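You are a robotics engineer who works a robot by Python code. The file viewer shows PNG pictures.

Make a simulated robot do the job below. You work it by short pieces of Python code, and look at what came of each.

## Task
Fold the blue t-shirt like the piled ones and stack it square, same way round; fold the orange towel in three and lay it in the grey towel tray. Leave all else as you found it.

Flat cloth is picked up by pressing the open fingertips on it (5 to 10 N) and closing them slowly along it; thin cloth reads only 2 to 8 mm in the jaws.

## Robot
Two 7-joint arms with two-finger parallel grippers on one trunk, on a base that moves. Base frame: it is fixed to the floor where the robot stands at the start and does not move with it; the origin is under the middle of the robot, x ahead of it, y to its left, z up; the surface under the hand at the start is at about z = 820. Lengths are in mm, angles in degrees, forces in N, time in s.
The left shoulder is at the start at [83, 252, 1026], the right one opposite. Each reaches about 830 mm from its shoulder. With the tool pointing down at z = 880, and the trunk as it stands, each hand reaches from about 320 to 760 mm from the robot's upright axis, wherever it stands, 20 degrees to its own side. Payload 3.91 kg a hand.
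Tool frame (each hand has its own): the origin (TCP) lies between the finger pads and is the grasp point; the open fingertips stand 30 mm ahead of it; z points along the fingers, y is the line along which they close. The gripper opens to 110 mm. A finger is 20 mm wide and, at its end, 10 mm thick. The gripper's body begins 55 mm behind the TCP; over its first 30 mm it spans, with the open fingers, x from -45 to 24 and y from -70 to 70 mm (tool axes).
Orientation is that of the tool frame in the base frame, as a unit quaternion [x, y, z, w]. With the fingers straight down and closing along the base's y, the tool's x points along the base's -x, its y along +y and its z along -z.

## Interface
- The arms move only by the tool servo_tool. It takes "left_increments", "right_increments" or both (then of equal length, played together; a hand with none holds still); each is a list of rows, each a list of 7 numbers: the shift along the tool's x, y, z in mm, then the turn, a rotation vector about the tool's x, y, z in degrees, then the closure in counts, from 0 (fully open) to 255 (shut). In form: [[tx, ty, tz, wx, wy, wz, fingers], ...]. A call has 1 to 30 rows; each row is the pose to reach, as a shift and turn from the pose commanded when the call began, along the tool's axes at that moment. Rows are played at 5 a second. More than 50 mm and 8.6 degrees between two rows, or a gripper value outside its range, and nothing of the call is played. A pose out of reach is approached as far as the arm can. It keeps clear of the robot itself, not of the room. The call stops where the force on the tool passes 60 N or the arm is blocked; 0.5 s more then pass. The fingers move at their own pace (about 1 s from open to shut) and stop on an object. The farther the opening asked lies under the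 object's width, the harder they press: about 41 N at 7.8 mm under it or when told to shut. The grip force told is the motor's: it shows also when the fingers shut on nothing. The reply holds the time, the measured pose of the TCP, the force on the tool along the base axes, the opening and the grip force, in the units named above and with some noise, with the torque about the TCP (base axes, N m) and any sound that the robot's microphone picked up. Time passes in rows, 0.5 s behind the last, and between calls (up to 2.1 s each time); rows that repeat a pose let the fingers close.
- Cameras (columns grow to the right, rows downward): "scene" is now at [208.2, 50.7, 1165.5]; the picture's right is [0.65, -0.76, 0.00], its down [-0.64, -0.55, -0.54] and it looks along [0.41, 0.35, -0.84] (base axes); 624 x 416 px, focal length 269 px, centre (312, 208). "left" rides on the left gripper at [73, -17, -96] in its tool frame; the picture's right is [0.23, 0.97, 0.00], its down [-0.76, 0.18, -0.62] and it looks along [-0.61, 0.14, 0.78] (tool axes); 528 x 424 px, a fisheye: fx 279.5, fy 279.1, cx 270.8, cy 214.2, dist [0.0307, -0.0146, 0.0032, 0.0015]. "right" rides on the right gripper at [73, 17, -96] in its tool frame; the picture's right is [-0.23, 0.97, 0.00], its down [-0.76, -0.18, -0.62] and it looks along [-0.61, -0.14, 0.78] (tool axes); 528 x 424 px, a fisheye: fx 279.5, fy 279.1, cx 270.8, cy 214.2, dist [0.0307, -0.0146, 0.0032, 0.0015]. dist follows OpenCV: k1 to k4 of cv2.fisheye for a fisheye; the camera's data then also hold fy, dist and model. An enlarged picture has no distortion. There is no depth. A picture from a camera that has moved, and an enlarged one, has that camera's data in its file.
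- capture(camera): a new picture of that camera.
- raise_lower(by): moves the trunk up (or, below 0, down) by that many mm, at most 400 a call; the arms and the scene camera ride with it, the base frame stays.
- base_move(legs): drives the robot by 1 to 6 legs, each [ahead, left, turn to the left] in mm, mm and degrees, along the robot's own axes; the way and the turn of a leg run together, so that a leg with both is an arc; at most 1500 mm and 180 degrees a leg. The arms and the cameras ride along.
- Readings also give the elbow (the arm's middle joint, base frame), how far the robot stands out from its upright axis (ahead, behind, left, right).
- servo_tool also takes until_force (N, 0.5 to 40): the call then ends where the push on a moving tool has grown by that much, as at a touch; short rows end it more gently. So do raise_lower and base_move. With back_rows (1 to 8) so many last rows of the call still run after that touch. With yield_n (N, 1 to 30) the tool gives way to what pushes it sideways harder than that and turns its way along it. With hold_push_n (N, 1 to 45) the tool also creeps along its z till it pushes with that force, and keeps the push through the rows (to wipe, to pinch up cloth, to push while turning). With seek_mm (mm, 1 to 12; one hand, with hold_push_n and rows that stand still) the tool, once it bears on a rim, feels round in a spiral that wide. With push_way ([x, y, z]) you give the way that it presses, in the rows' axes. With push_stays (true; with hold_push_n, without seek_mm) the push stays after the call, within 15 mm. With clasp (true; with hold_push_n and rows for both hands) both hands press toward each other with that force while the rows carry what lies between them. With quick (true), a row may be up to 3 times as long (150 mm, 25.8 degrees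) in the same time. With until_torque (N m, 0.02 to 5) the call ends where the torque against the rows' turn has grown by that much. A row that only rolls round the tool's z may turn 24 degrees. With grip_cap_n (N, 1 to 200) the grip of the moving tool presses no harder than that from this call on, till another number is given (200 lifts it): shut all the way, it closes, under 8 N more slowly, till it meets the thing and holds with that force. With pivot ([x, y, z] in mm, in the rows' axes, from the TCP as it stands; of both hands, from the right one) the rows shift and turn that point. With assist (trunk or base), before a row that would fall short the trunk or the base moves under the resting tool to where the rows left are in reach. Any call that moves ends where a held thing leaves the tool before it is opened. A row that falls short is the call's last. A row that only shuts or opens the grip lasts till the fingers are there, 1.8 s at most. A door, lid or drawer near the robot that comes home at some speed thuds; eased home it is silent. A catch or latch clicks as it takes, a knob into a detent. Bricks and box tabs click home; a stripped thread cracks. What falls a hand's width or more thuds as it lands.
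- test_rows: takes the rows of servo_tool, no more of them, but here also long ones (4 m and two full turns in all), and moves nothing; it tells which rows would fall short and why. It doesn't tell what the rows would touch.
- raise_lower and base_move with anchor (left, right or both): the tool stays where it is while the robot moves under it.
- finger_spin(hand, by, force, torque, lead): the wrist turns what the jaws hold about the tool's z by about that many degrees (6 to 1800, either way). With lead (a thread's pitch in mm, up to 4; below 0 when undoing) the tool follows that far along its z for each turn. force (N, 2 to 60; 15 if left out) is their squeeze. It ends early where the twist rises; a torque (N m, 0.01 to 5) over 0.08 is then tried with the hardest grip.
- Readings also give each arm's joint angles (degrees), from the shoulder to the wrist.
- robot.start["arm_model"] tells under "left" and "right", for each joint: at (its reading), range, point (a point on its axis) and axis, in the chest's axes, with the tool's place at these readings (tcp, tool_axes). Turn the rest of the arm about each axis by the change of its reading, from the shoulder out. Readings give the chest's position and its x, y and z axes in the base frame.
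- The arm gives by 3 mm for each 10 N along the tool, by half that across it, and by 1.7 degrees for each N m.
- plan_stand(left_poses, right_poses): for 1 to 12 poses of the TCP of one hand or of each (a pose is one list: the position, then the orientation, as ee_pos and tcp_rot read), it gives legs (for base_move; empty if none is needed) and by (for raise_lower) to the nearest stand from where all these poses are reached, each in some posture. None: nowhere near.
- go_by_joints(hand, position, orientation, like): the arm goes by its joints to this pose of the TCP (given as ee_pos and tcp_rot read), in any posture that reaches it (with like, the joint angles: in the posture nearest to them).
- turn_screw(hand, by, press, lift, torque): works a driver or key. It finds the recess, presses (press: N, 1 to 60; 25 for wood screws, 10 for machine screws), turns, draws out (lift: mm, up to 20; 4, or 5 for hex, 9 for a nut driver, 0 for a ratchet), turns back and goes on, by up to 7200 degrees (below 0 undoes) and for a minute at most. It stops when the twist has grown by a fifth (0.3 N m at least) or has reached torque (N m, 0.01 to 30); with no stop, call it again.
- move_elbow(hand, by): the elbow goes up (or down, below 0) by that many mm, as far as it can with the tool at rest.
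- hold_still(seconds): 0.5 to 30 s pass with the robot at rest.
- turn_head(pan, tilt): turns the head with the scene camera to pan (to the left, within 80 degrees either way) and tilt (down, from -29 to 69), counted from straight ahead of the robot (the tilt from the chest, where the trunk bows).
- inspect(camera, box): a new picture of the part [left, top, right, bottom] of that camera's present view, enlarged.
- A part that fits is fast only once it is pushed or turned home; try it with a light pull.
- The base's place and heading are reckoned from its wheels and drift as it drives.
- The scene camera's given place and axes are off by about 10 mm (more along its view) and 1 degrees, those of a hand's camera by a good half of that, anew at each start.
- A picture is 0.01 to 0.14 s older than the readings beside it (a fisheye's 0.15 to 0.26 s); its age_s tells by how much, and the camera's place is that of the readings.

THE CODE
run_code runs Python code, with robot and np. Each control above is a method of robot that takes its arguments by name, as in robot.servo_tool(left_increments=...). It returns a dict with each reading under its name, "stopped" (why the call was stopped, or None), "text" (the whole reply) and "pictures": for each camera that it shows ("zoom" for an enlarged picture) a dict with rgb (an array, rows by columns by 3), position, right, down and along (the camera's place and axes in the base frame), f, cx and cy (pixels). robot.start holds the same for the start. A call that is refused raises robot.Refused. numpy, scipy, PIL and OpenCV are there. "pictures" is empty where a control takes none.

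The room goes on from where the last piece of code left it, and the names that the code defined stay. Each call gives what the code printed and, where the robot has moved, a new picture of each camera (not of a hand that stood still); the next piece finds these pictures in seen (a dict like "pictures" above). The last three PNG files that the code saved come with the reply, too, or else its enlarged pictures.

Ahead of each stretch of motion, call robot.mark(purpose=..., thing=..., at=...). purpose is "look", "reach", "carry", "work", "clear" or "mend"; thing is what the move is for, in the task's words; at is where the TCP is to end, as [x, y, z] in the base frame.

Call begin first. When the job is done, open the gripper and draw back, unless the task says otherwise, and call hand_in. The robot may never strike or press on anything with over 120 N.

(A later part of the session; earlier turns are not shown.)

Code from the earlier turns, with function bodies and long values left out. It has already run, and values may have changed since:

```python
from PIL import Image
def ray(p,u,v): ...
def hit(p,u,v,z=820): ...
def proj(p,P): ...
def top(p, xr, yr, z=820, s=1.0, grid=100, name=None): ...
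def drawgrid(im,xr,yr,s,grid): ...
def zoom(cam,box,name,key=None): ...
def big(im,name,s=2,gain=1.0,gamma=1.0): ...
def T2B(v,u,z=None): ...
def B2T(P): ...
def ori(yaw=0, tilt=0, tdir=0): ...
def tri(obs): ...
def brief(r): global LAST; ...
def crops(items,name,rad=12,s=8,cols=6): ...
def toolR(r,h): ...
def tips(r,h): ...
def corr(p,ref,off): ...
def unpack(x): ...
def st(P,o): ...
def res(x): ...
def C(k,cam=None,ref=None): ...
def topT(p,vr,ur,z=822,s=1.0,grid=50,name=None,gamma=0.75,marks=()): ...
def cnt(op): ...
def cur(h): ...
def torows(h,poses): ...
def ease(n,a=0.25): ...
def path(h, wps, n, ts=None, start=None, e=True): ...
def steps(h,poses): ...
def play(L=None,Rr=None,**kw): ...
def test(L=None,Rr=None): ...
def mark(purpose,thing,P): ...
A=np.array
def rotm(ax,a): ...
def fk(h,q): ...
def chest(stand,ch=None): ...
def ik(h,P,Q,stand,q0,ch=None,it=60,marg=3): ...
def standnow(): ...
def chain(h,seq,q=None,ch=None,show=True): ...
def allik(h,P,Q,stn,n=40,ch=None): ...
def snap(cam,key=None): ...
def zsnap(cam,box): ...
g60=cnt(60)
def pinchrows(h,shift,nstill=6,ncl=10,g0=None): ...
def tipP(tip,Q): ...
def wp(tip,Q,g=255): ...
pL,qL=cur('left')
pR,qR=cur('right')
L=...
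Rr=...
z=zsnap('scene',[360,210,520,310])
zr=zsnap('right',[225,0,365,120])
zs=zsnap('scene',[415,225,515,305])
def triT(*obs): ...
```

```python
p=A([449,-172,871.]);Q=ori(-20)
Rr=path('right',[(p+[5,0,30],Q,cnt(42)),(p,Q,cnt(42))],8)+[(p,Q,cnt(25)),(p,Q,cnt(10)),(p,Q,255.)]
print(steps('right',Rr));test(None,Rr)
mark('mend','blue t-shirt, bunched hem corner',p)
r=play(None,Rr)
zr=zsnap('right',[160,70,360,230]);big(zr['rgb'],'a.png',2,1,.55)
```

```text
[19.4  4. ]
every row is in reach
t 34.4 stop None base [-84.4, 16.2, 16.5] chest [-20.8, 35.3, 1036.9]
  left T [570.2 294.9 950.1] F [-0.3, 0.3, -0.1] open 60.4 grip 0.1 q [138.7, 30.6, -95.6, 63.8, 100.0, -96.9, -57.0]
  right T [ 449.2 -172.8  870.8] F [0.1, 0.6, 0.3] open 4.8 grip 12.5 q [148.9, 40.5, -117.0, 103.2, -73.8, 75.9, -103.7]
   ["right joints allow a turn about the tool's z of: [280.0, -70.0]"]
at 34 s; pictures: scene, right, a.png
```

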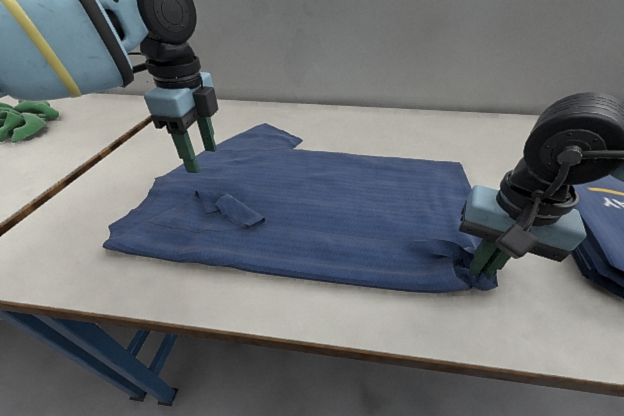

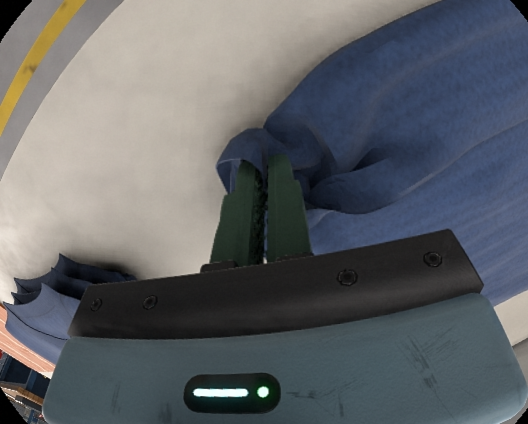

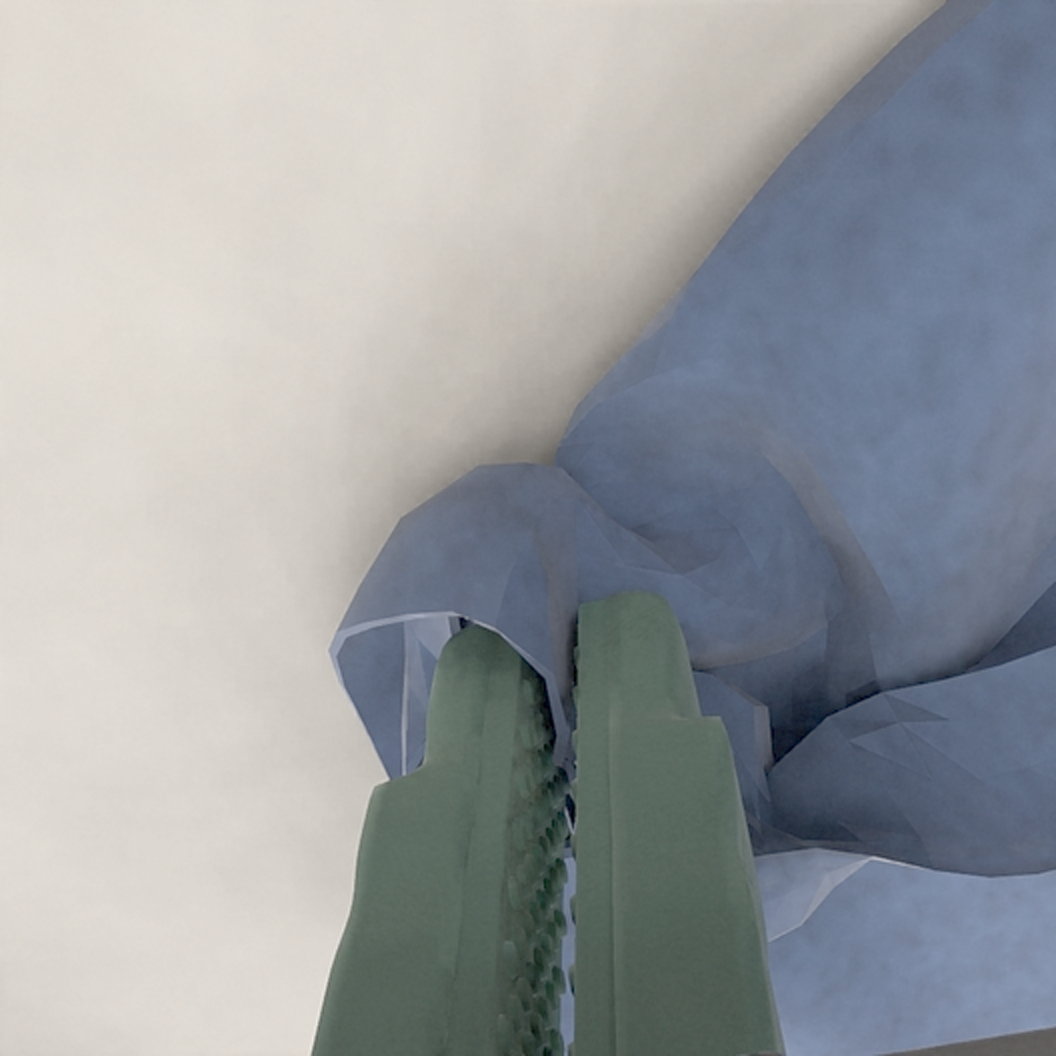

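```python
Rr=path('right',[(A([448,-195,880]),ori(-5),255),(A([450,-232,872]),ori(20),255)],8)
print(steps('right',Rr));test(None,Rr)
mark('mend','blue t-shirt, bunched hem corner',Rr[-1][0])
r=play(None,Rr)
zr=zsnap('right',[160,50,420,250]);big(zr['rgb'],'a.png',2,1,.55)
zs=zsnap('scene',[400,215,550,315]);big(zs['rgb'],'b.png',2,1,.55)
```

```text
[9.5 6.2]
every row is in reach
t 36.5 stop None base [-84.4, 16.2, 16.5] chest [-20.8, 35.4, 1037.1]
  left T [570.3 295.  950.1] F [-0.3, 0.4, 0.0] open 60.4 grip 0.1 q [138.6, 30.6, -95.6, 63.8, 100.0, -96.9, -57.0]
  right T [ 449.9 -232.   872.3] F [0.0, 1.2, -0.4] open 4.8 grip 12.5 q [148.2, 48.7, -115.8, 103.2, -76.6, 79.8, -150.1]
   ["right joints allow a turn about the tool's z of: [330.0, -20.0]"]
at 37 s; pictures: scene, right, a.png, b.png
```

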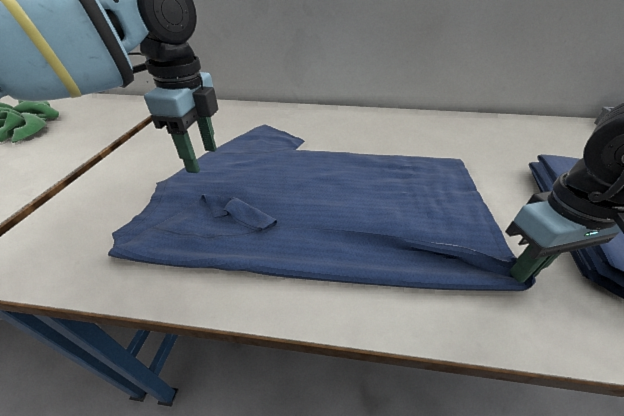

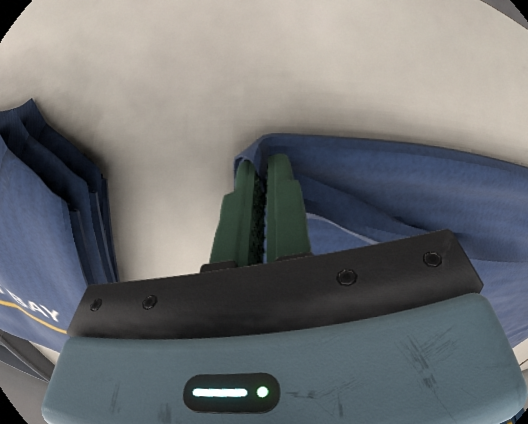

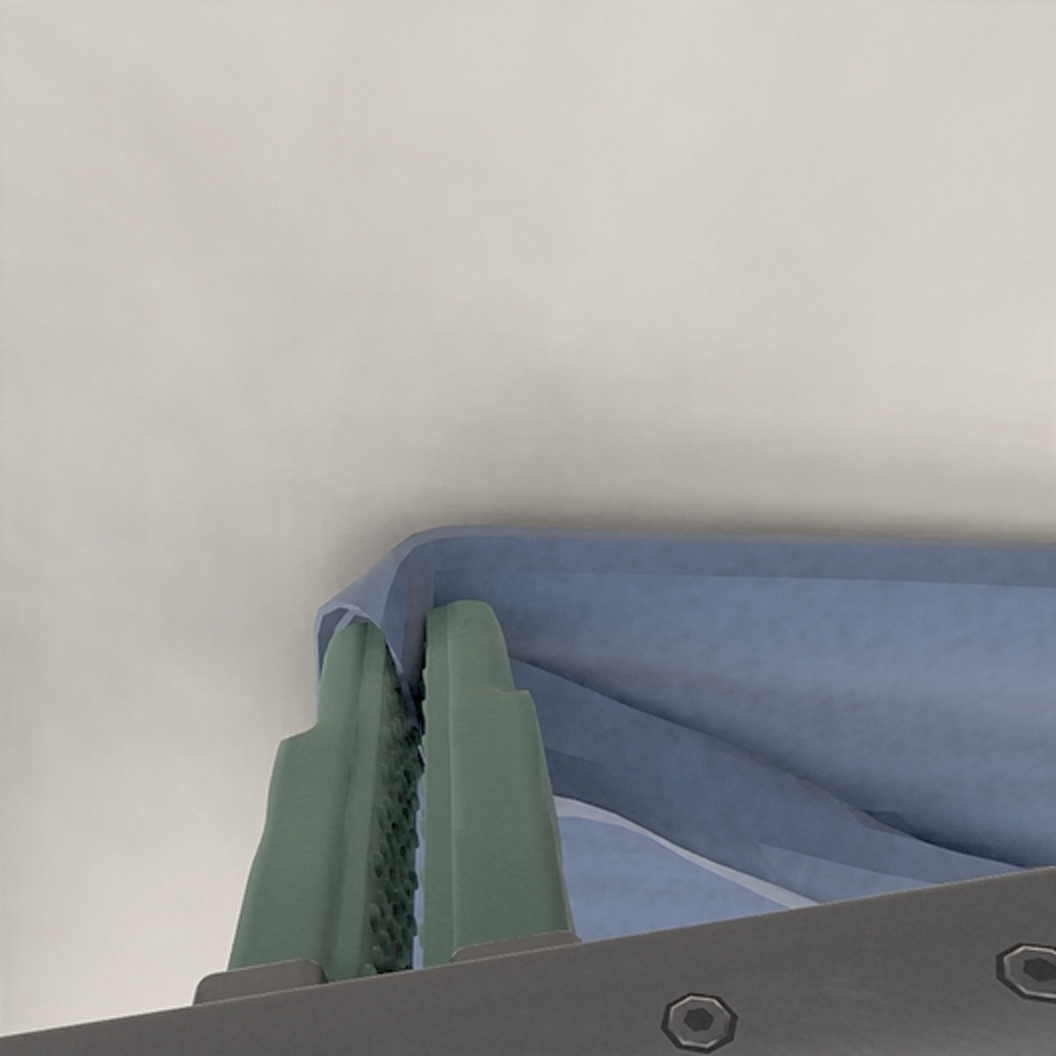

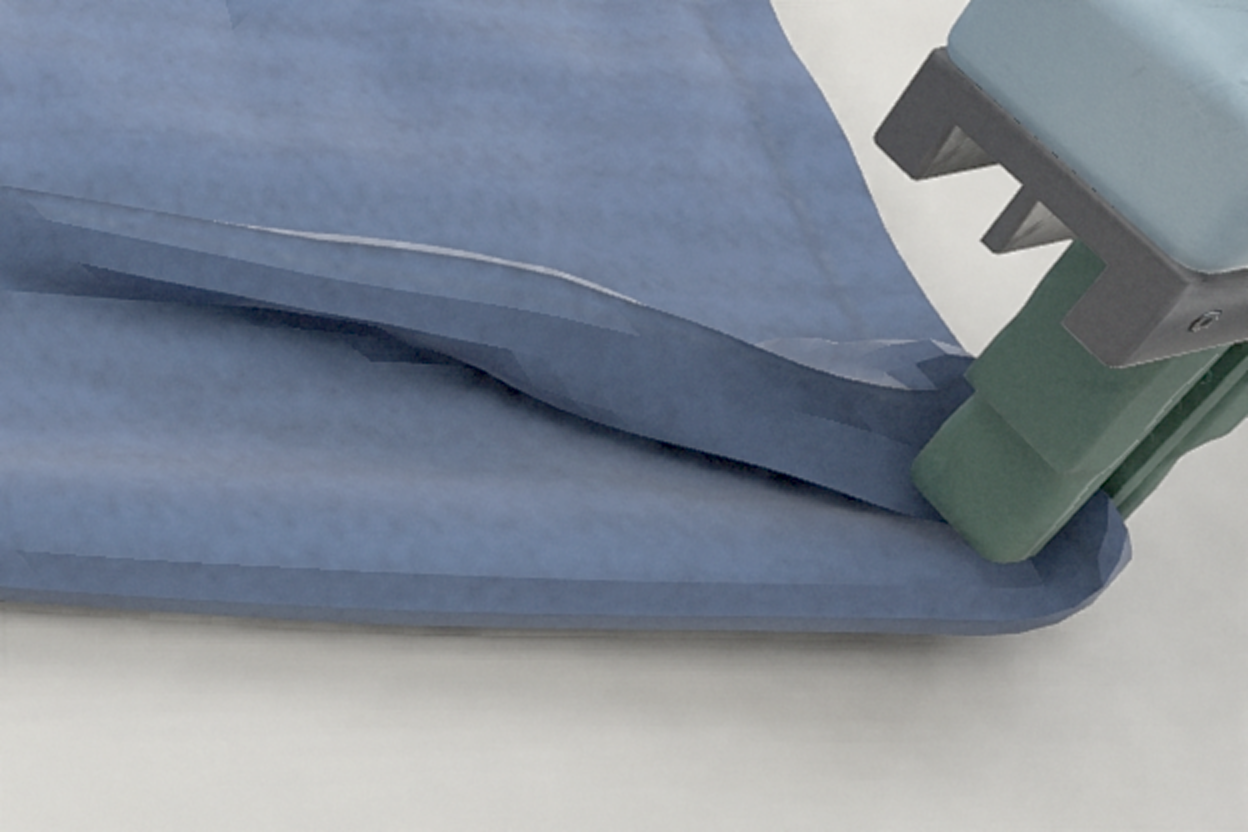

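```python
topT(snap('scene','s7'),(250,1000),(-350,550),s=1.3,name='a.png');
topT(snap('right','r7'),(350,600),(-350,100),z=828,s=2.5,name='b.png');
```

```text
at 37 s; pictures: a.png, b.png
```

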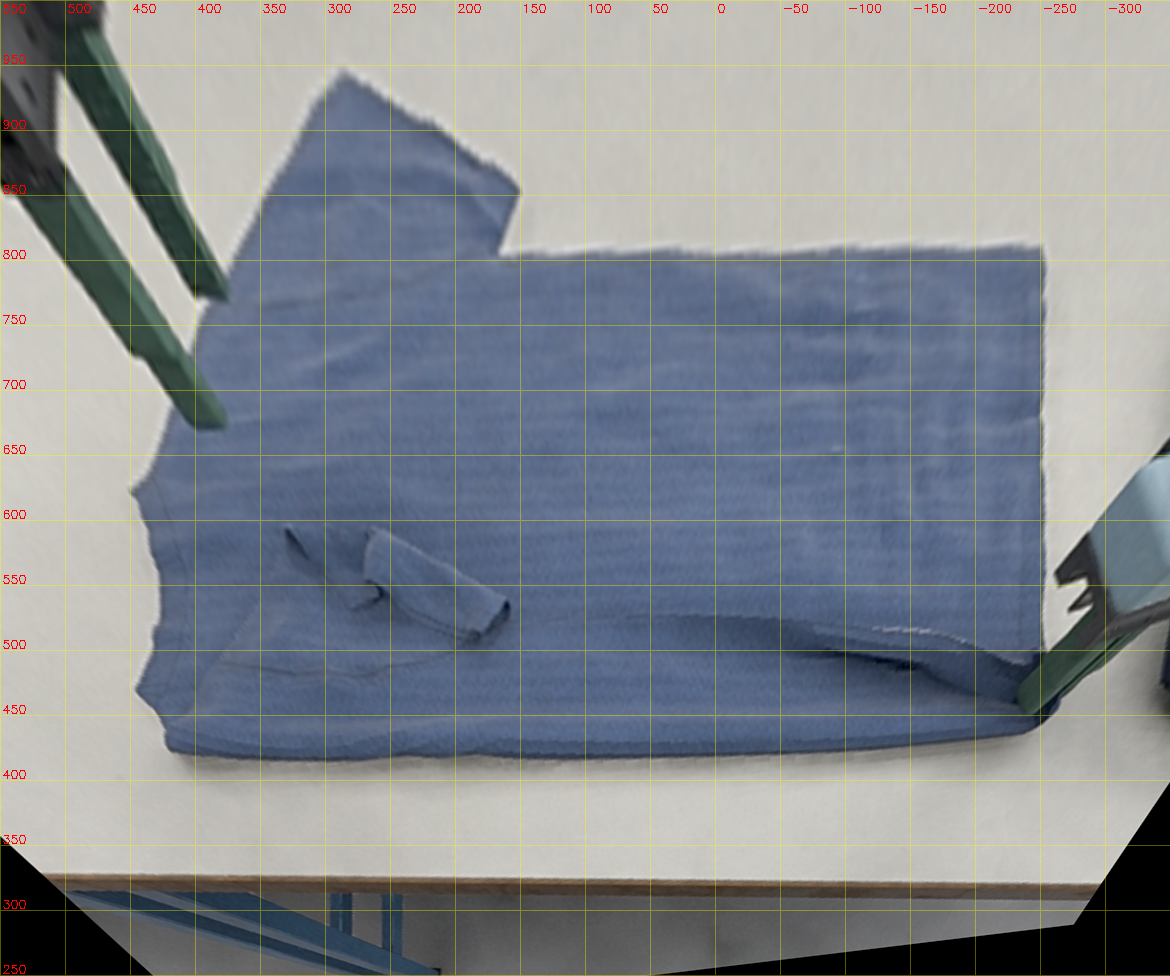

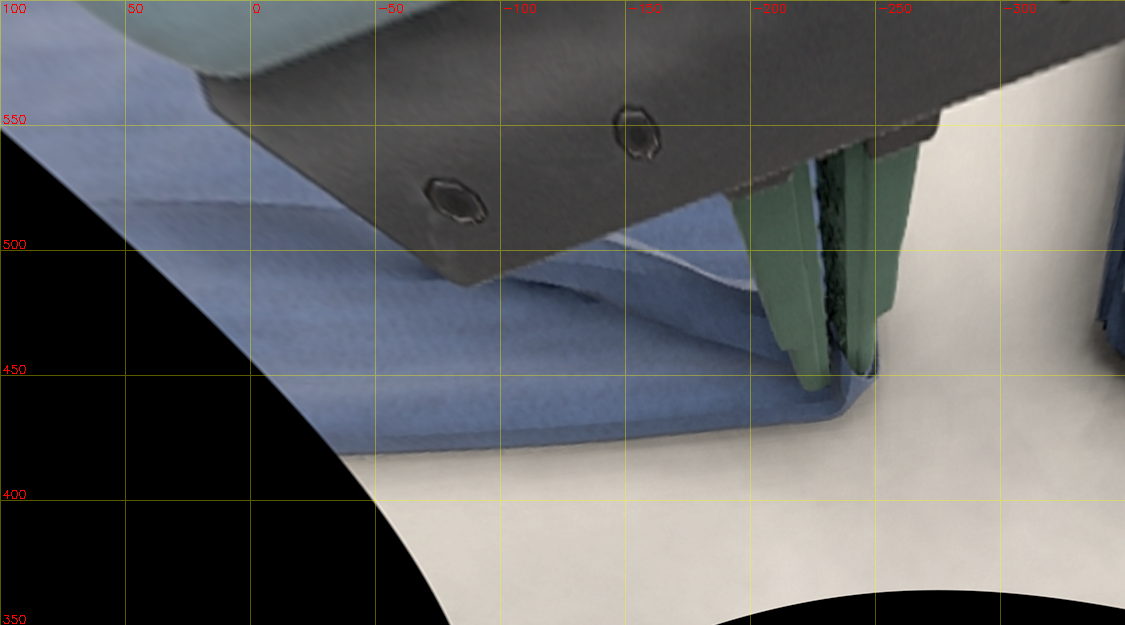

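```python
Rr=path('right',[(A([436,-231,868]),ori(18),255),(A([436,-231,868]),ori(18),cnt(40)),(A([446,-234,895]),ori(10),cnt(50)),(A([480,-235,950]),ori(-35),g60)],14,ts=[.18,.38,.55,1],e=False)
print(steps('right',Rr))
mark('clear','blue t-shirt',Rr[-1][0])
r=play(None,Rr)
topT(snap('scene','s8'),(250,1000),(-350,550),s=1.3,name='a.png');
zs=zsnap('scene',[400,215,550,315]);big(zs['rgb'],'b.png',2,1,.55)
```

```text
[14.9  7.1]
t 40.3 stop None base [-84.4, 16.2, 16.5] chest [-20.8, 35.7, 1036.9]
  left T [570.2 295.1 950.1] F [-0.2, 0.4, 0.0] open 60.4 grip 0.0 q [138.7, 30.6, -95.6, 63.8, 100.0, -97.0, -57.0]
  right T [ 479.9 -234.6  950.2] F [0.2, 0.3, -0.2] open 60.2 grip 0.0 q [153.8, 44.5, -113.2, 92.1, -69.2, 87.6, -101.9]
   ["right joints allow a turn about the tool's z of: [280.0, -70.0]"]
at 40 s; pictures: scene, right, a.png, b.png
```

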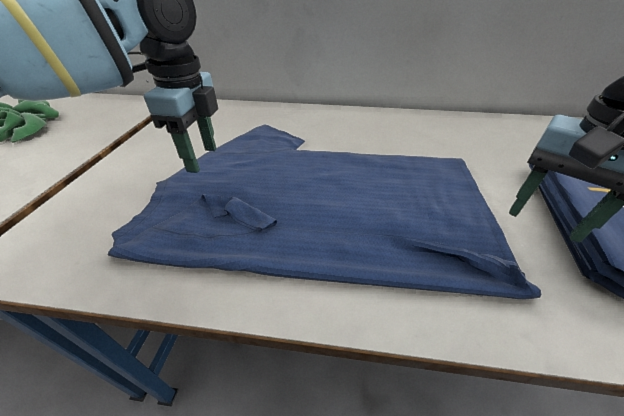

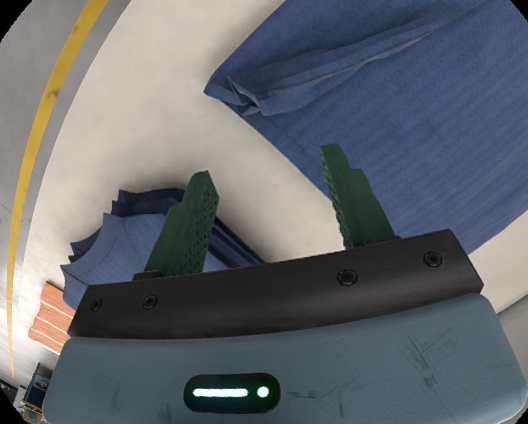

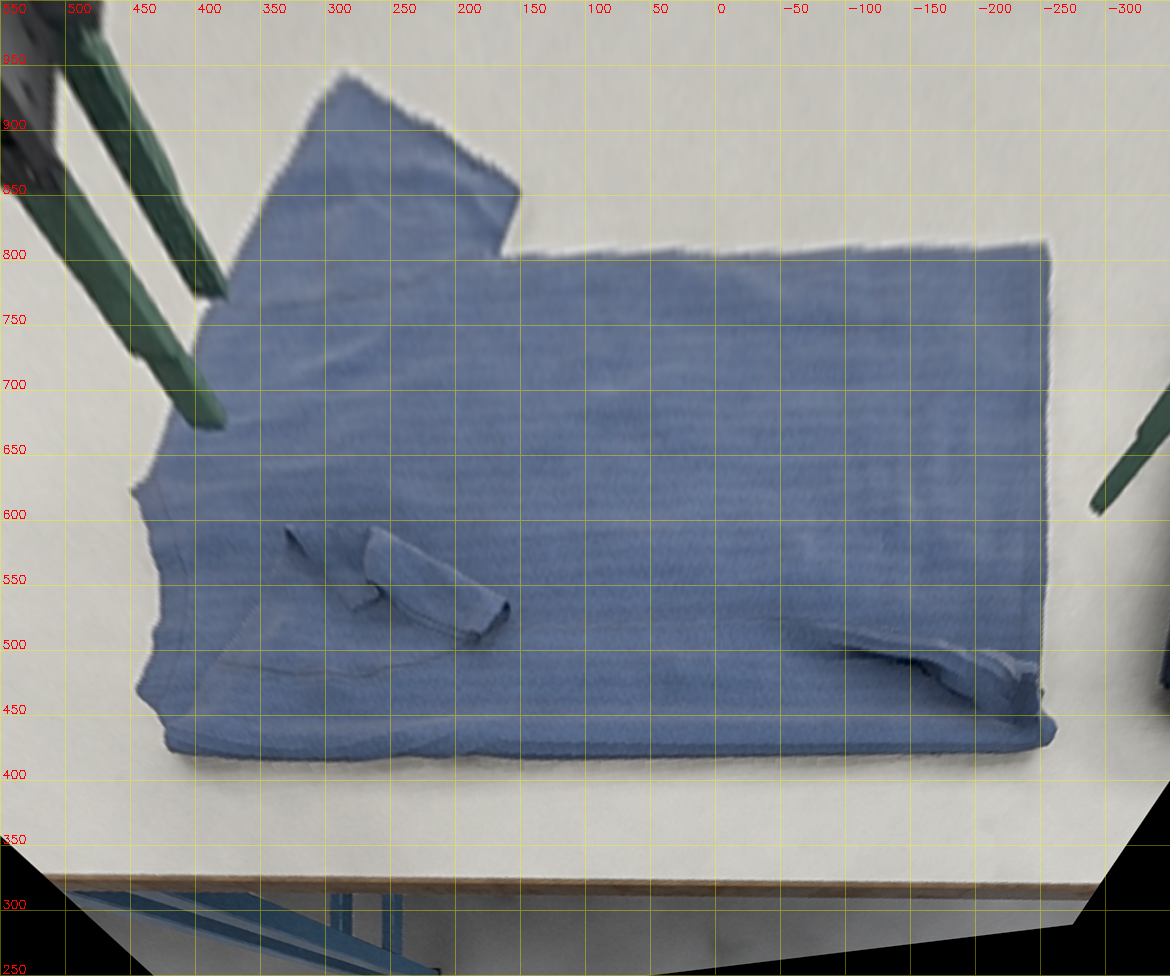

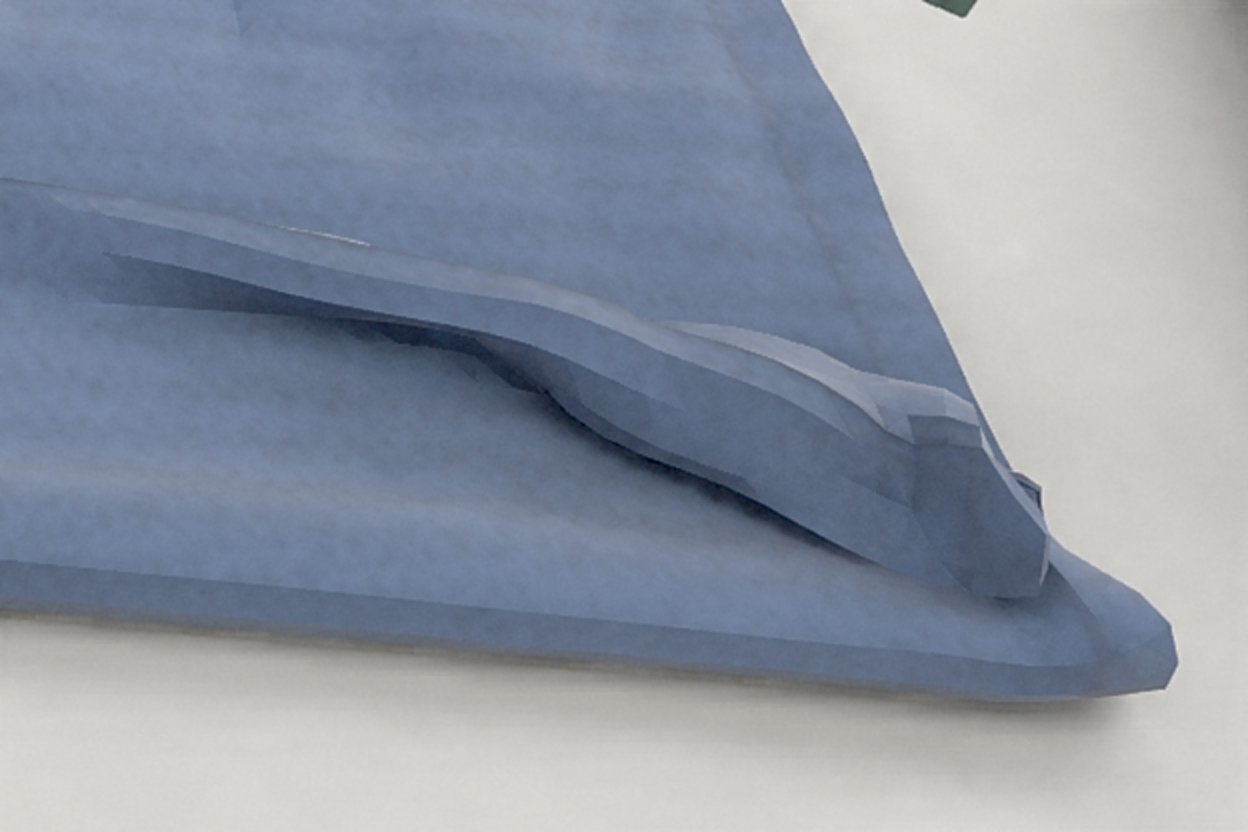

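```python
zr=zsnap('right',[195,20,375,150]);big(zr['rgb'],'a.png',2,1,.55)
topT(zr,(390,560),(-280,-40),z=835,s=4,grid=20,name='c.png',gamma=.55);
print(robot.plan_stand(left_poses=[list(T2B(890,280,850))+list(ori(-90).as_quat()),list(T2B(530,280,870))+list(ori(-90,15).as_quat())],right_poses=[list(T2B(780,-235,850))+list(ori(-90).as_quat())])['text'])
```

```text
legs: [[300.0, -225.0, 0.0], [0.0, 0.0, -15.0]]
by: 100.0
at 40 s; pictures: scene, a.png, c.png
```

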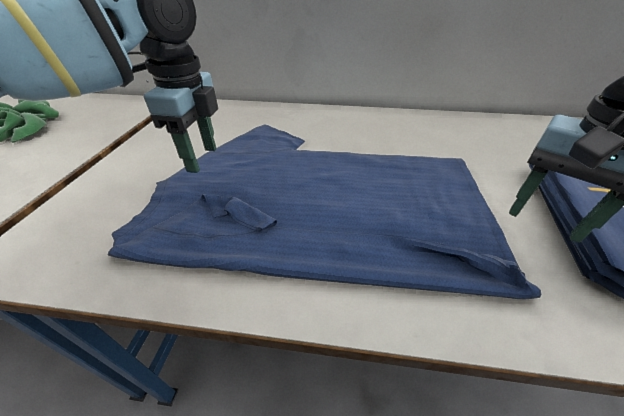

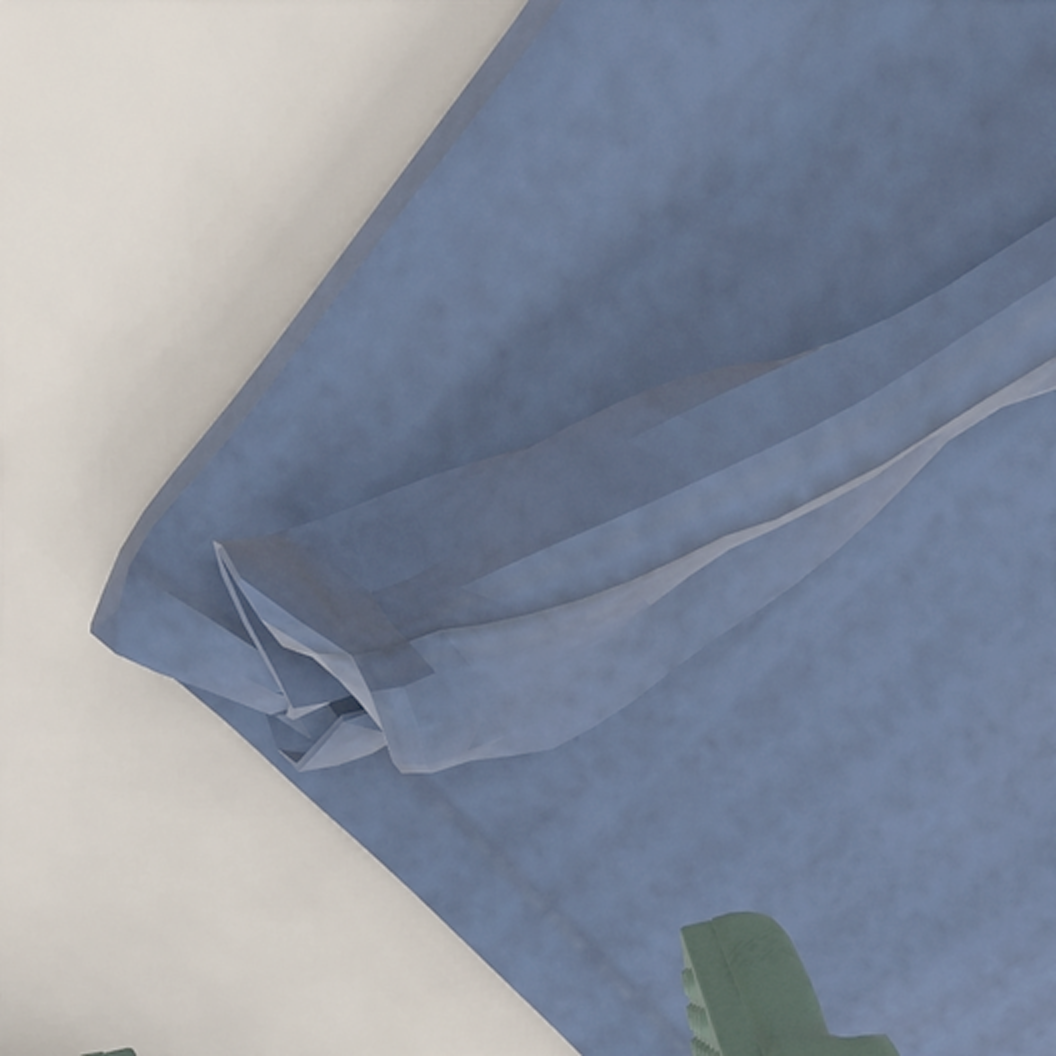

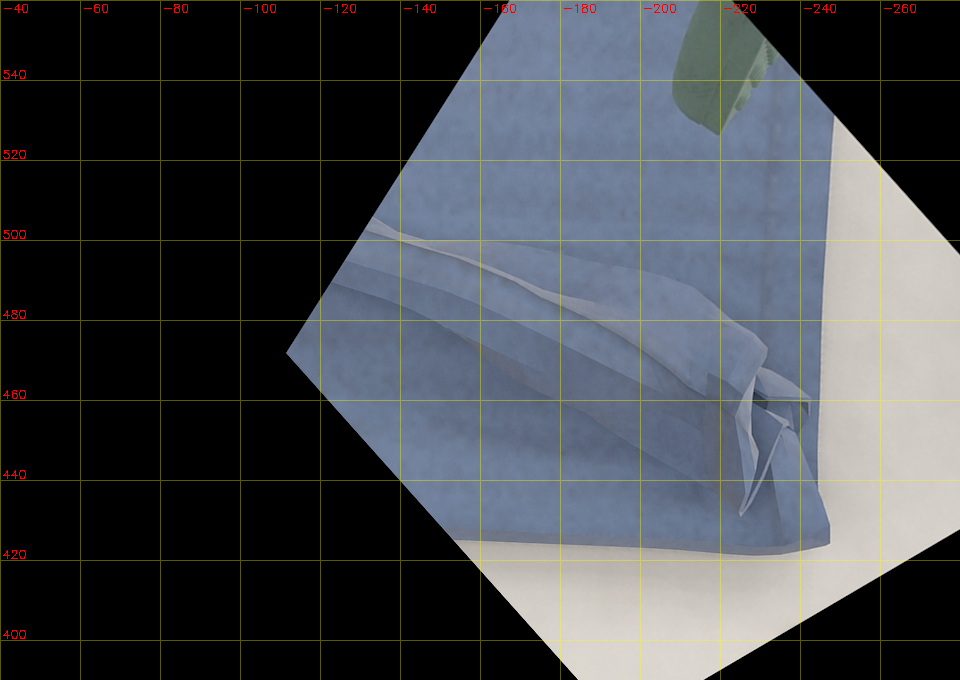

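```python
for nm,a,b in [('tip',(217,541),(1040,597)),('top',(355,655),(980,445)),('top2',(405,772),(975,400)),('k',(300,770),(1040,490)),('fold',(91,632),(1175,660)),('m',(435,672),(912,415))]:
    print(nm,triT((zr,a[0]/2,a[1]/2),(zs,b[0]/2,b[1]/2)))
```

```text
tip (array([ 430.1, -224.8,  841.4]), [2.0, 2.0])
top (array([ 453.3, -220.7,  851.6]), [1.4, 1.4])
top2 (array([ 470.5, -230.5,  843.8]), [1.8, 1.8])
k (array([ 460.3, -244.2,  831.5]), [1.0, 1.0])
fold (array([ 423.7, -248. ,  835.1]), [0.9, 0.9])
m (array([ 464. , -216.1,  845.7]), [1.7, 1.7])
at 40 s; pictures: none, as the robot has not moved
```

```python
gs=cnt(6)
Rr=path('right',[(A([425,-222,900]),ori(-75),gs),(A([410,-218,870]),ori(-90),gs),(A([450,-218,868]),ori(-90),gs),(A([490,-220,864]),ori(-90),gs),(A([530,-222,862]),ori(-90),gs),(A([555,-226,925]),ori(-90),g60)],24,ts=[.25,.38,.52,.66,.8,1],e=False)
print(steps('right',Rr));test(None,Rr)
mark('mend','blue t-shirt, rolled flap edge',Rr[-1][0])
r=play(None,Rr)
topT(snap('scene','s9'),(250,1000),(-350,550),s=1.3,name='a.png');
zs=zsnap('scene',[400,215,550,315]);big(zs['rgb'],'b.png',2,1,.55)
```

```text
[20.5  6.7]
every row is in reach
t 45.6 stop None base [-84.3, 16.2, 16.5] chest [-20.5, 35.5, 1036.5]
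  left T [570.4 294.5 949.8] F [-0.2, 0.4, 0.1] open 60.4 grip 0.1 q [138.7, 30.6, -95.6, 63.9, 100.0, -97.0, -57.0]
  right T [ 554.8 -226.6  924.7] F [0.3, 0.5, -0.3] open 60.4 grip 0.1 q [146.0, 33.7, -112.4, 71.4, -69.9, 86.6, -56.6]
   ["right joints allow a turn about the tool's z of: [240.0, -110.0]"]
at 46 s; pictures: scene, right, a.png, b.png
```

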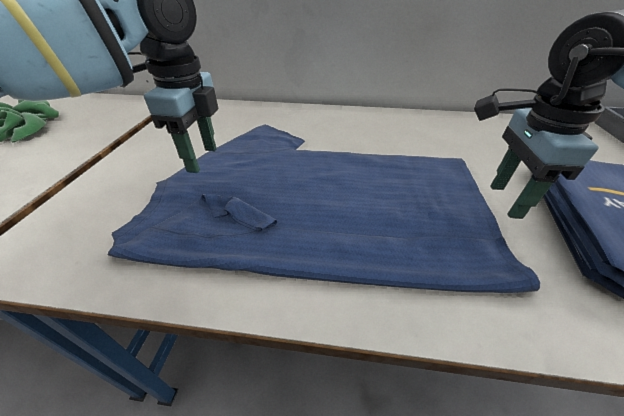

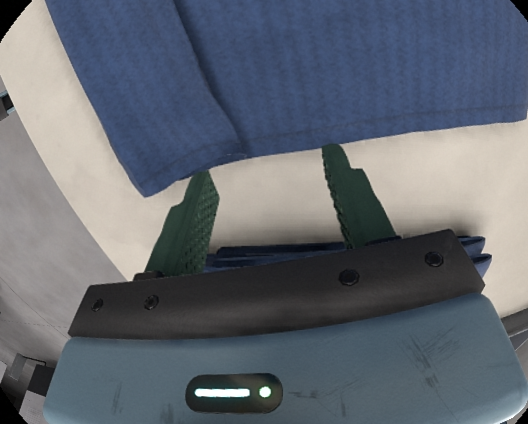

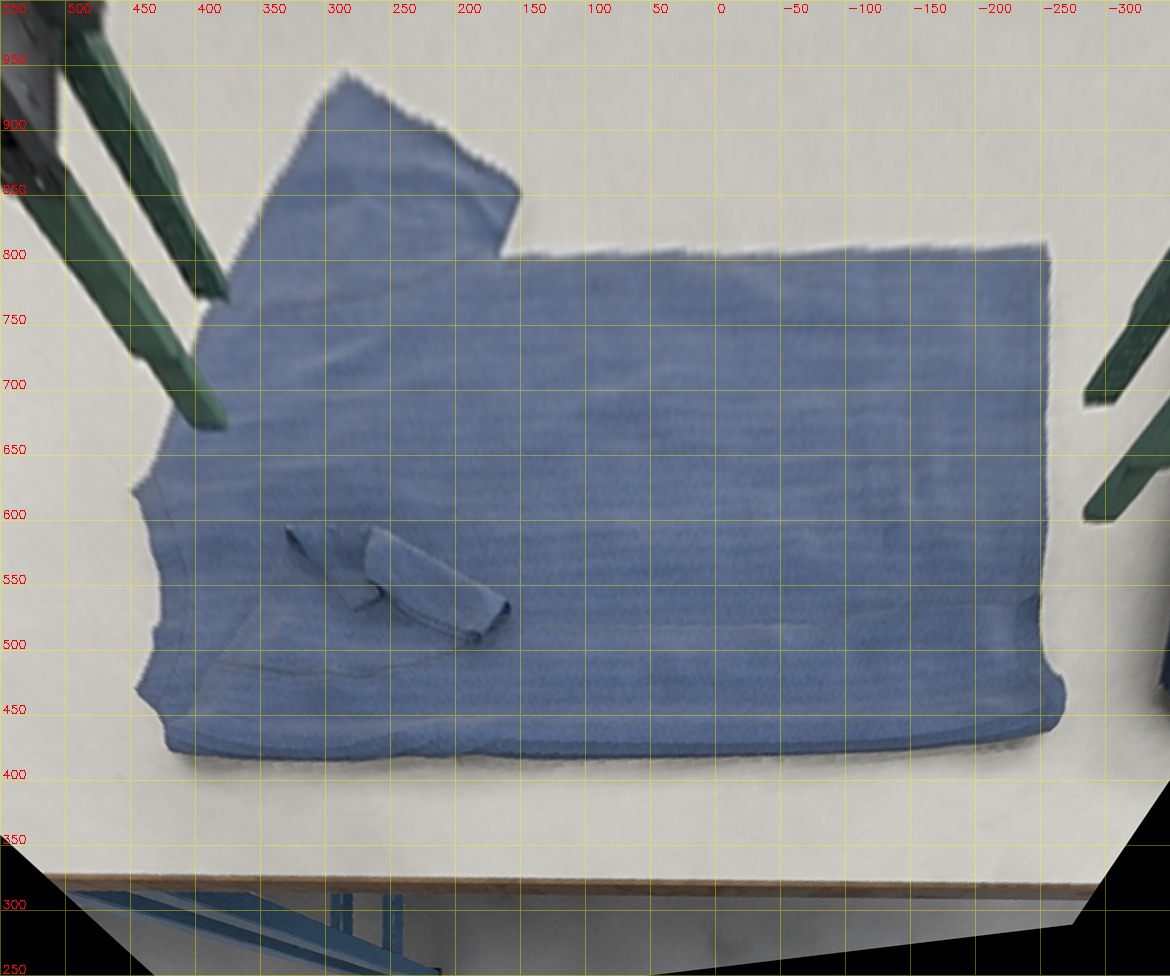

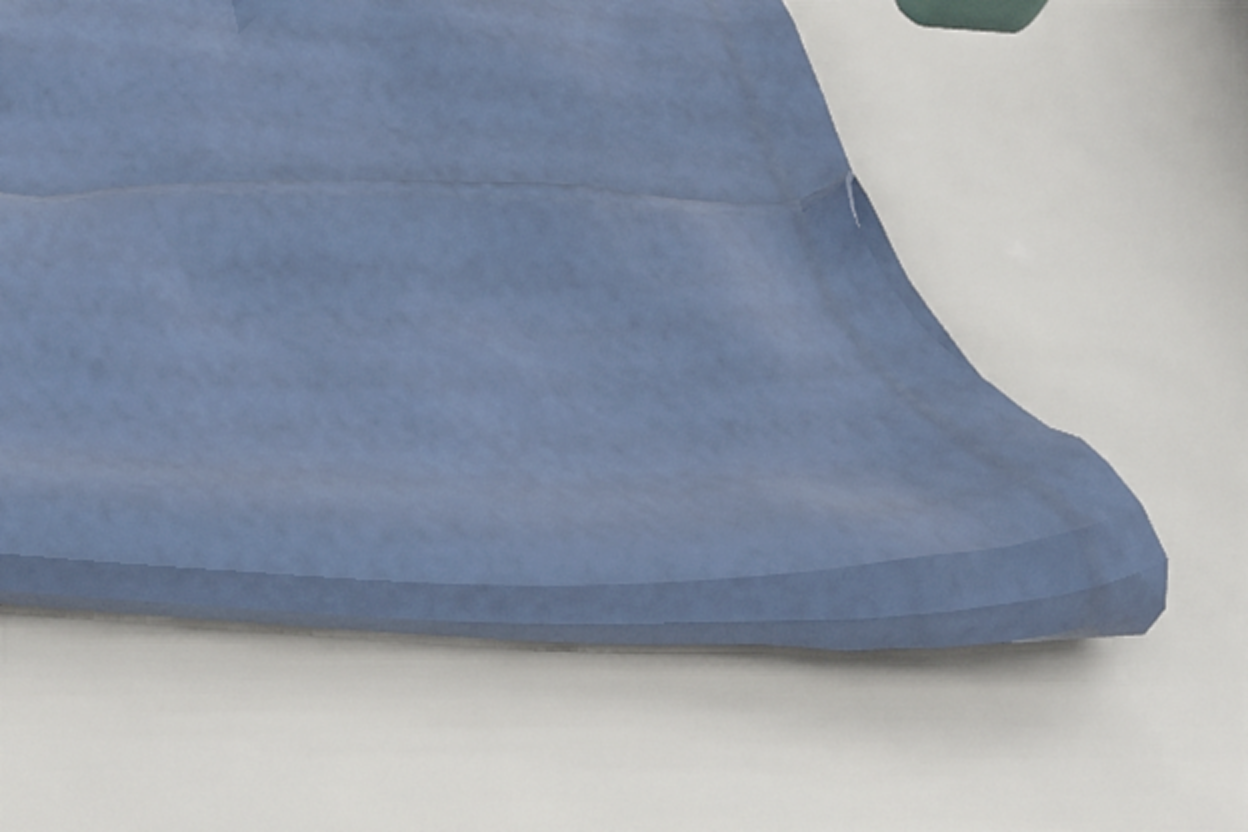

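```python
s1=(220,-80,0)
chain('left',[(A([902,282,850]),ori(-90),s1),(A([880,282,850]),ori(-90),s1),(A([690,282,1000]),ori(-90),s1),(A([560,282,940]),ori(-90),s1),(A([505,282,868]),ori(-90),s1),(A([480,282,900]),ori(-90),s1)])
chain('right',[(A([787,-235,850]),ori(-90),s1),(A([700,-235,910]),ori(-90,20),s1),(A([625,-235,860]),ori(-90,35),s1),(A([570,-235,860]),ori(-90,35),s1)])
def legto(stn):
    s=standnow();d=A([stn[0]-s[0],stn[1]-s[1]]);a=np.radians(s[2])
    return [float(d[0]*np.cos(a)+d[1]*np.sin(a)),float(-d[0]*np.sin(a)+d[1]*np.cos(a)),float(stn[2]-s[2])]
print(legto(s1))
mark('reach','blue t-shirt, far sleeve and hem corner',A([867,176,950]))
r=robot.base_move(legs=[legto(s1)]);brief(r);print(standnow(),r['stands out'])
```

```text
left [902 282 850] [220 -80   0] err 0.1 [129.  33. -98.  48.  96. -88. -76.] elbow [ 597.  330. 1045.]
left [880 282 850] [220 -80   0] err 0.1 [130.  39. -98.  59.  96. -88. -70.] elbow [ 581.  357. 1047.]
left [ 690  282 1000] [220 -80   0] err 0.0 [ 149.   65.  -92.  106.  106. -106.  -47.] elbow [ 456.  461. 1095.]
left [560 282 940] [220 -80   0] err 0.1 [ 149.   85.  -93.  136.  108. -104.  -37.] elbow [ 358.  501. 1049.]
left [505 282 868] [220 -80   0] err 28.5 [137.  94. -94. 141. 101. -97. -42.] elbow [ 311.  506. 1025.]
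left [480 282 900] [220 -80   0] err 39.6 [ 133.   96.  -82.  141.  110. -103.  -42.] elbow [ 296.  506. 1029.]
right [ 787 -235  850] [220 -80   0] err 0.1 [ 143.   29. -114.   90.  -74.   75.  -34.] elbow [ 596. -468. 1110.]
right [ 700 -235  910] [220 -80   0] err 0.0 [ 158.   39. -116.  125.  -91.   70.   -6.] elbow [ 541. -518. 1168.]
right [ 625 -235  860] [220 -80   0] err 28.6 [ 156.   32. -122.  141. -114.   72.   22.] elbow [ 561. -489. 1168.]
right [ 570 -235  860] [220 -80   0] err 64.6 [ 161.   23. -122.  141. -101.   72.   28.] elbow [ 567. -440. 1200.]
[295.8055622531054, -120.62618868611186, -0.3000000000000007]
t 48.0 stop None base [227.6, -23.8, 15.8] chest [294.6, -4.7, 1036.3]
  left T [864.8 161.3 949.8] F [-0.1, -0.1, -0.1] open 60.4 grip 0.1 q [138.7, 30.6, -95.6, 63.9, 100.0, -97.0, -57.0]
  right T [ 843.3 -359.5  924.2] F [0.4, 0.3, -0.5] open 60.4 grip 0.1 q [146.0, 33.7, -112.4, 71.4, -70.0, 86.6, -56.5]
(np.float64(211.92285453633858), np.float64(-86.35336545363982), np.float64(-0.3999999999999986)) [700.0, 320.0, 460.0, 490.0]
at 48 s; pictures: scene, right, left
```

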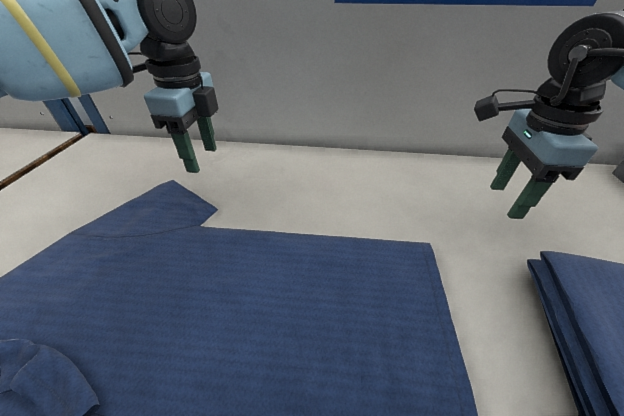

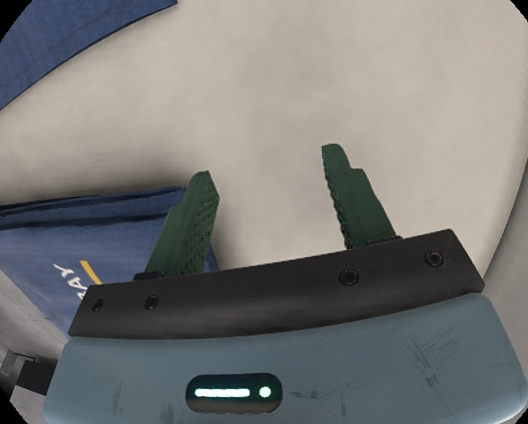

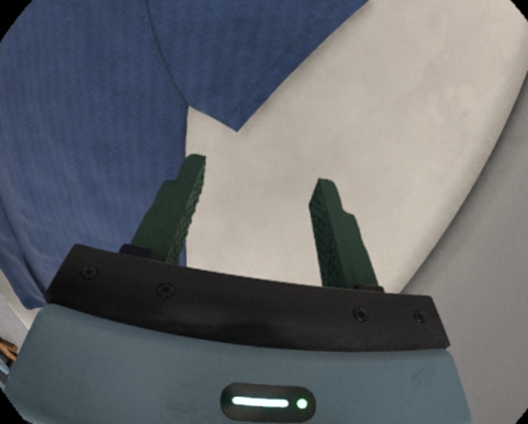

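```python
a=topT(snap('scene','s10'),(600,1000),(-450,450),s=1.3)
b=topT(snap('left','l10'),(600,1000),(-450,450),s=1.3)
Image.fromarray(np.vstack([a,b])).save('a.png')
topT(snap('right','r10'),(600,1000),(-600,-150),s=2,name='b.png');
print(B2T(hit(C('r10'),177.5,3.5,822)),B2T(hit(C('s10'),431,243,822)),B2T(hit(C('s10'),173,180,822)),B2T(hit(C('s10'),218,209.5,822)),B2T(hit(C('l10'),238,132,822)))
```

```text
[ 806.1 -249.5  822. ] [ 804.3 -252.3  822. ] [931.7 284.2 822. ] [847.3 147.6 822. ] [847.7 148.8 822. ]
at 48 s; pictures: a.png, b.png
```

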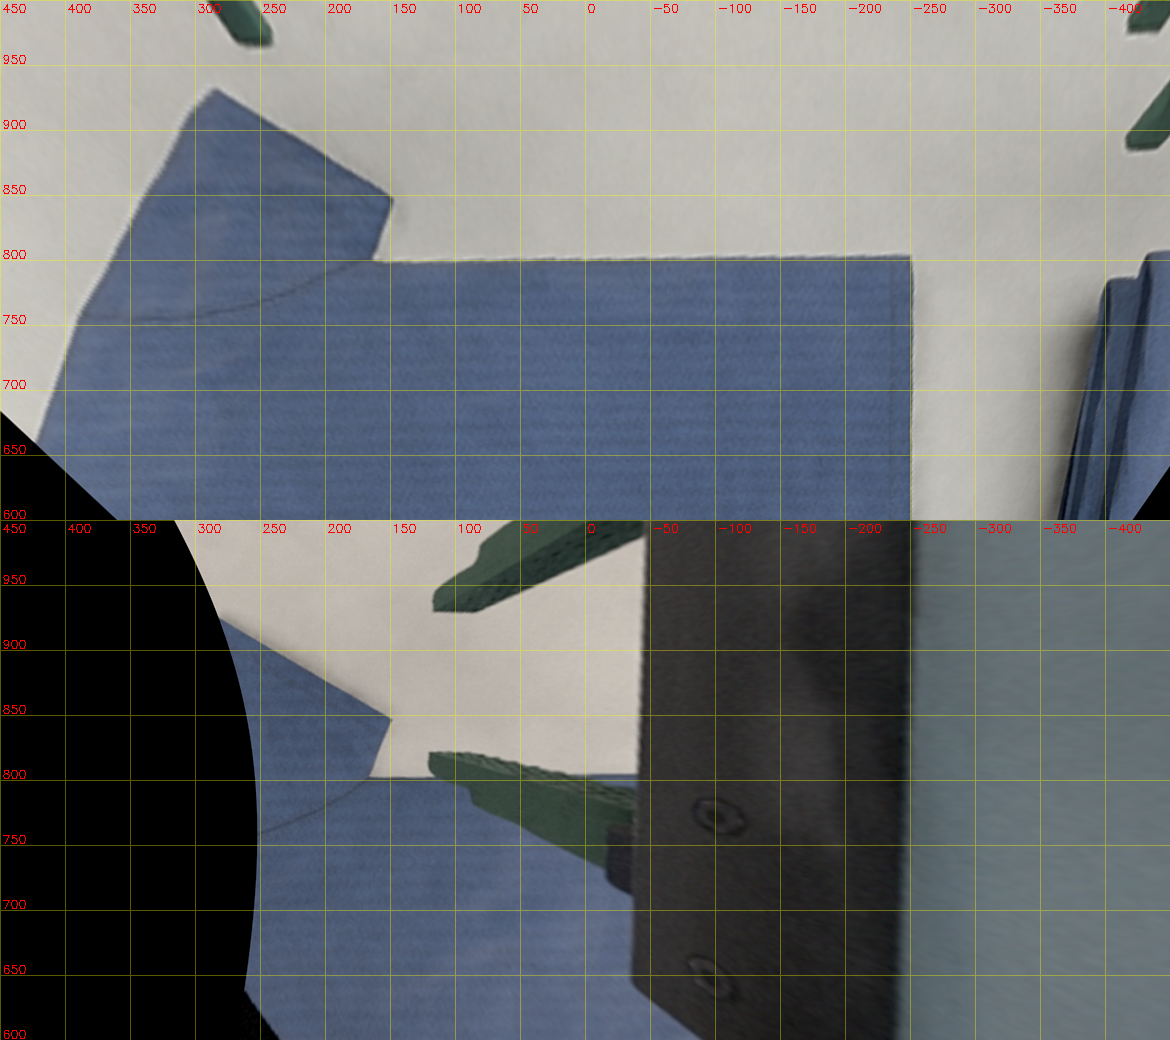

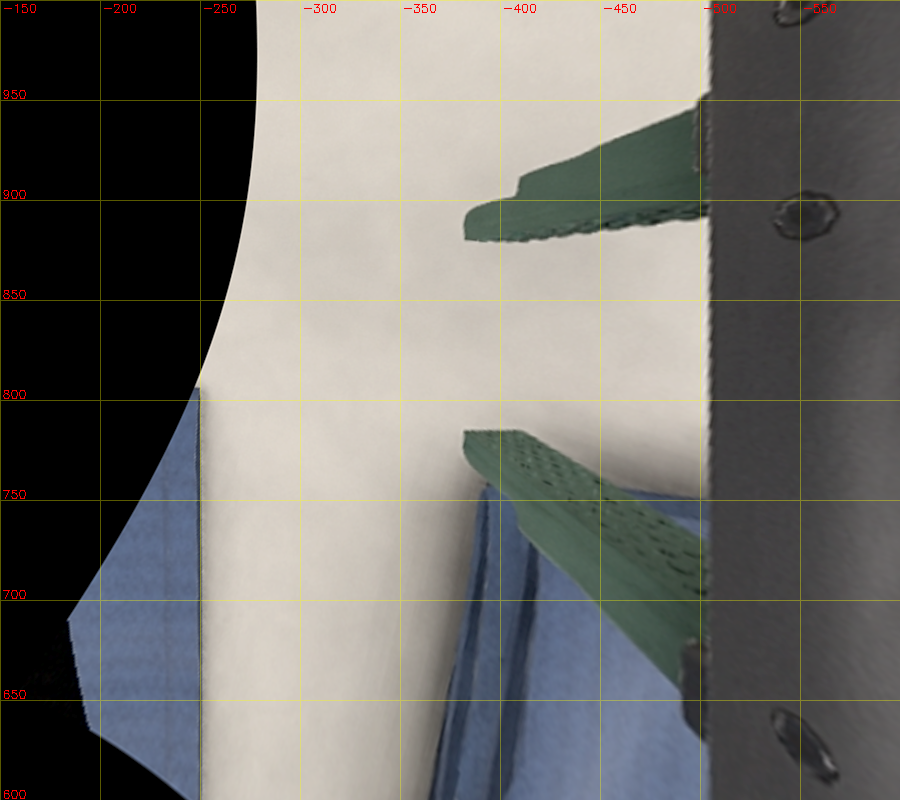

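```python
mark('look','blue t-shirt',cur('left')[0])
r=robot.turn_head(pan=18,tilt=62);LAST=r
pl=A([892,280,857.]);pr=A([779,-234,857.])
L=path('left',[(A([888,265,895]),ori(-90),cnt(46)),(pl,ori(-90),cnt(44))],8)
Rr=path('right',[(A([790,-262,895]),ori(-90),cnt(42)),(pr,ori(-90),cnt(40))],8)
print(steps('left',L),steps('right',Rr))
mark('reach','blue t-shirt, far sleeve and hem corner',pl)
r=play(L,Rr)
def both(name='a.png',box=[150,70,380,250]):
    ims=[zsnap(h,box)['rgb'] for h in('left','right')]
    big(np.hstack(ims),name,1.2,1,.6)
both()
for h in('left','right'): print(B2T(tips(LAST,h)))
```

```text
[26.7  0.2] [26.4  0.1]
t 51.3 stop None base [228.0, -23.8, 15.8] chest [294.7, -4.9, 1036.3]
  left T [892.3 280.2 856.5] F [-0.2, 0.2, 0.0] open 44.5 grip 0.1 q [130.0, 36.0, -98.2, 51.5, 96.5, -88.9, -74.4]
  right T [ 778.7 -234.5  856.8] F [0.8, 0.2, -0.2] open 40.5 grip 0.2 q [143.0, 27.3, -113.3, 90.3, -73.1, 76.0, -33.0]
   ["left joints allow a turn about the tool's z of: [90.0, -250.0]", "right joints allow a turn about the tool's z of: [220.0, -140.0]"]
[[870.1 290.2 826.5]
 [870.1 270.2 826.5]
 [914.6 290.2 826.5]
 [914.6 270.2 826.5]]
[[ 758.6 -224.4  826.7]
 [ 758.5 -244.4  826.7]
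 [ 799.1 -224.5  826.9]
 [ 799.  -244.5  826.9]]
at 51 s; pictures: scene, right, left, a.png
```

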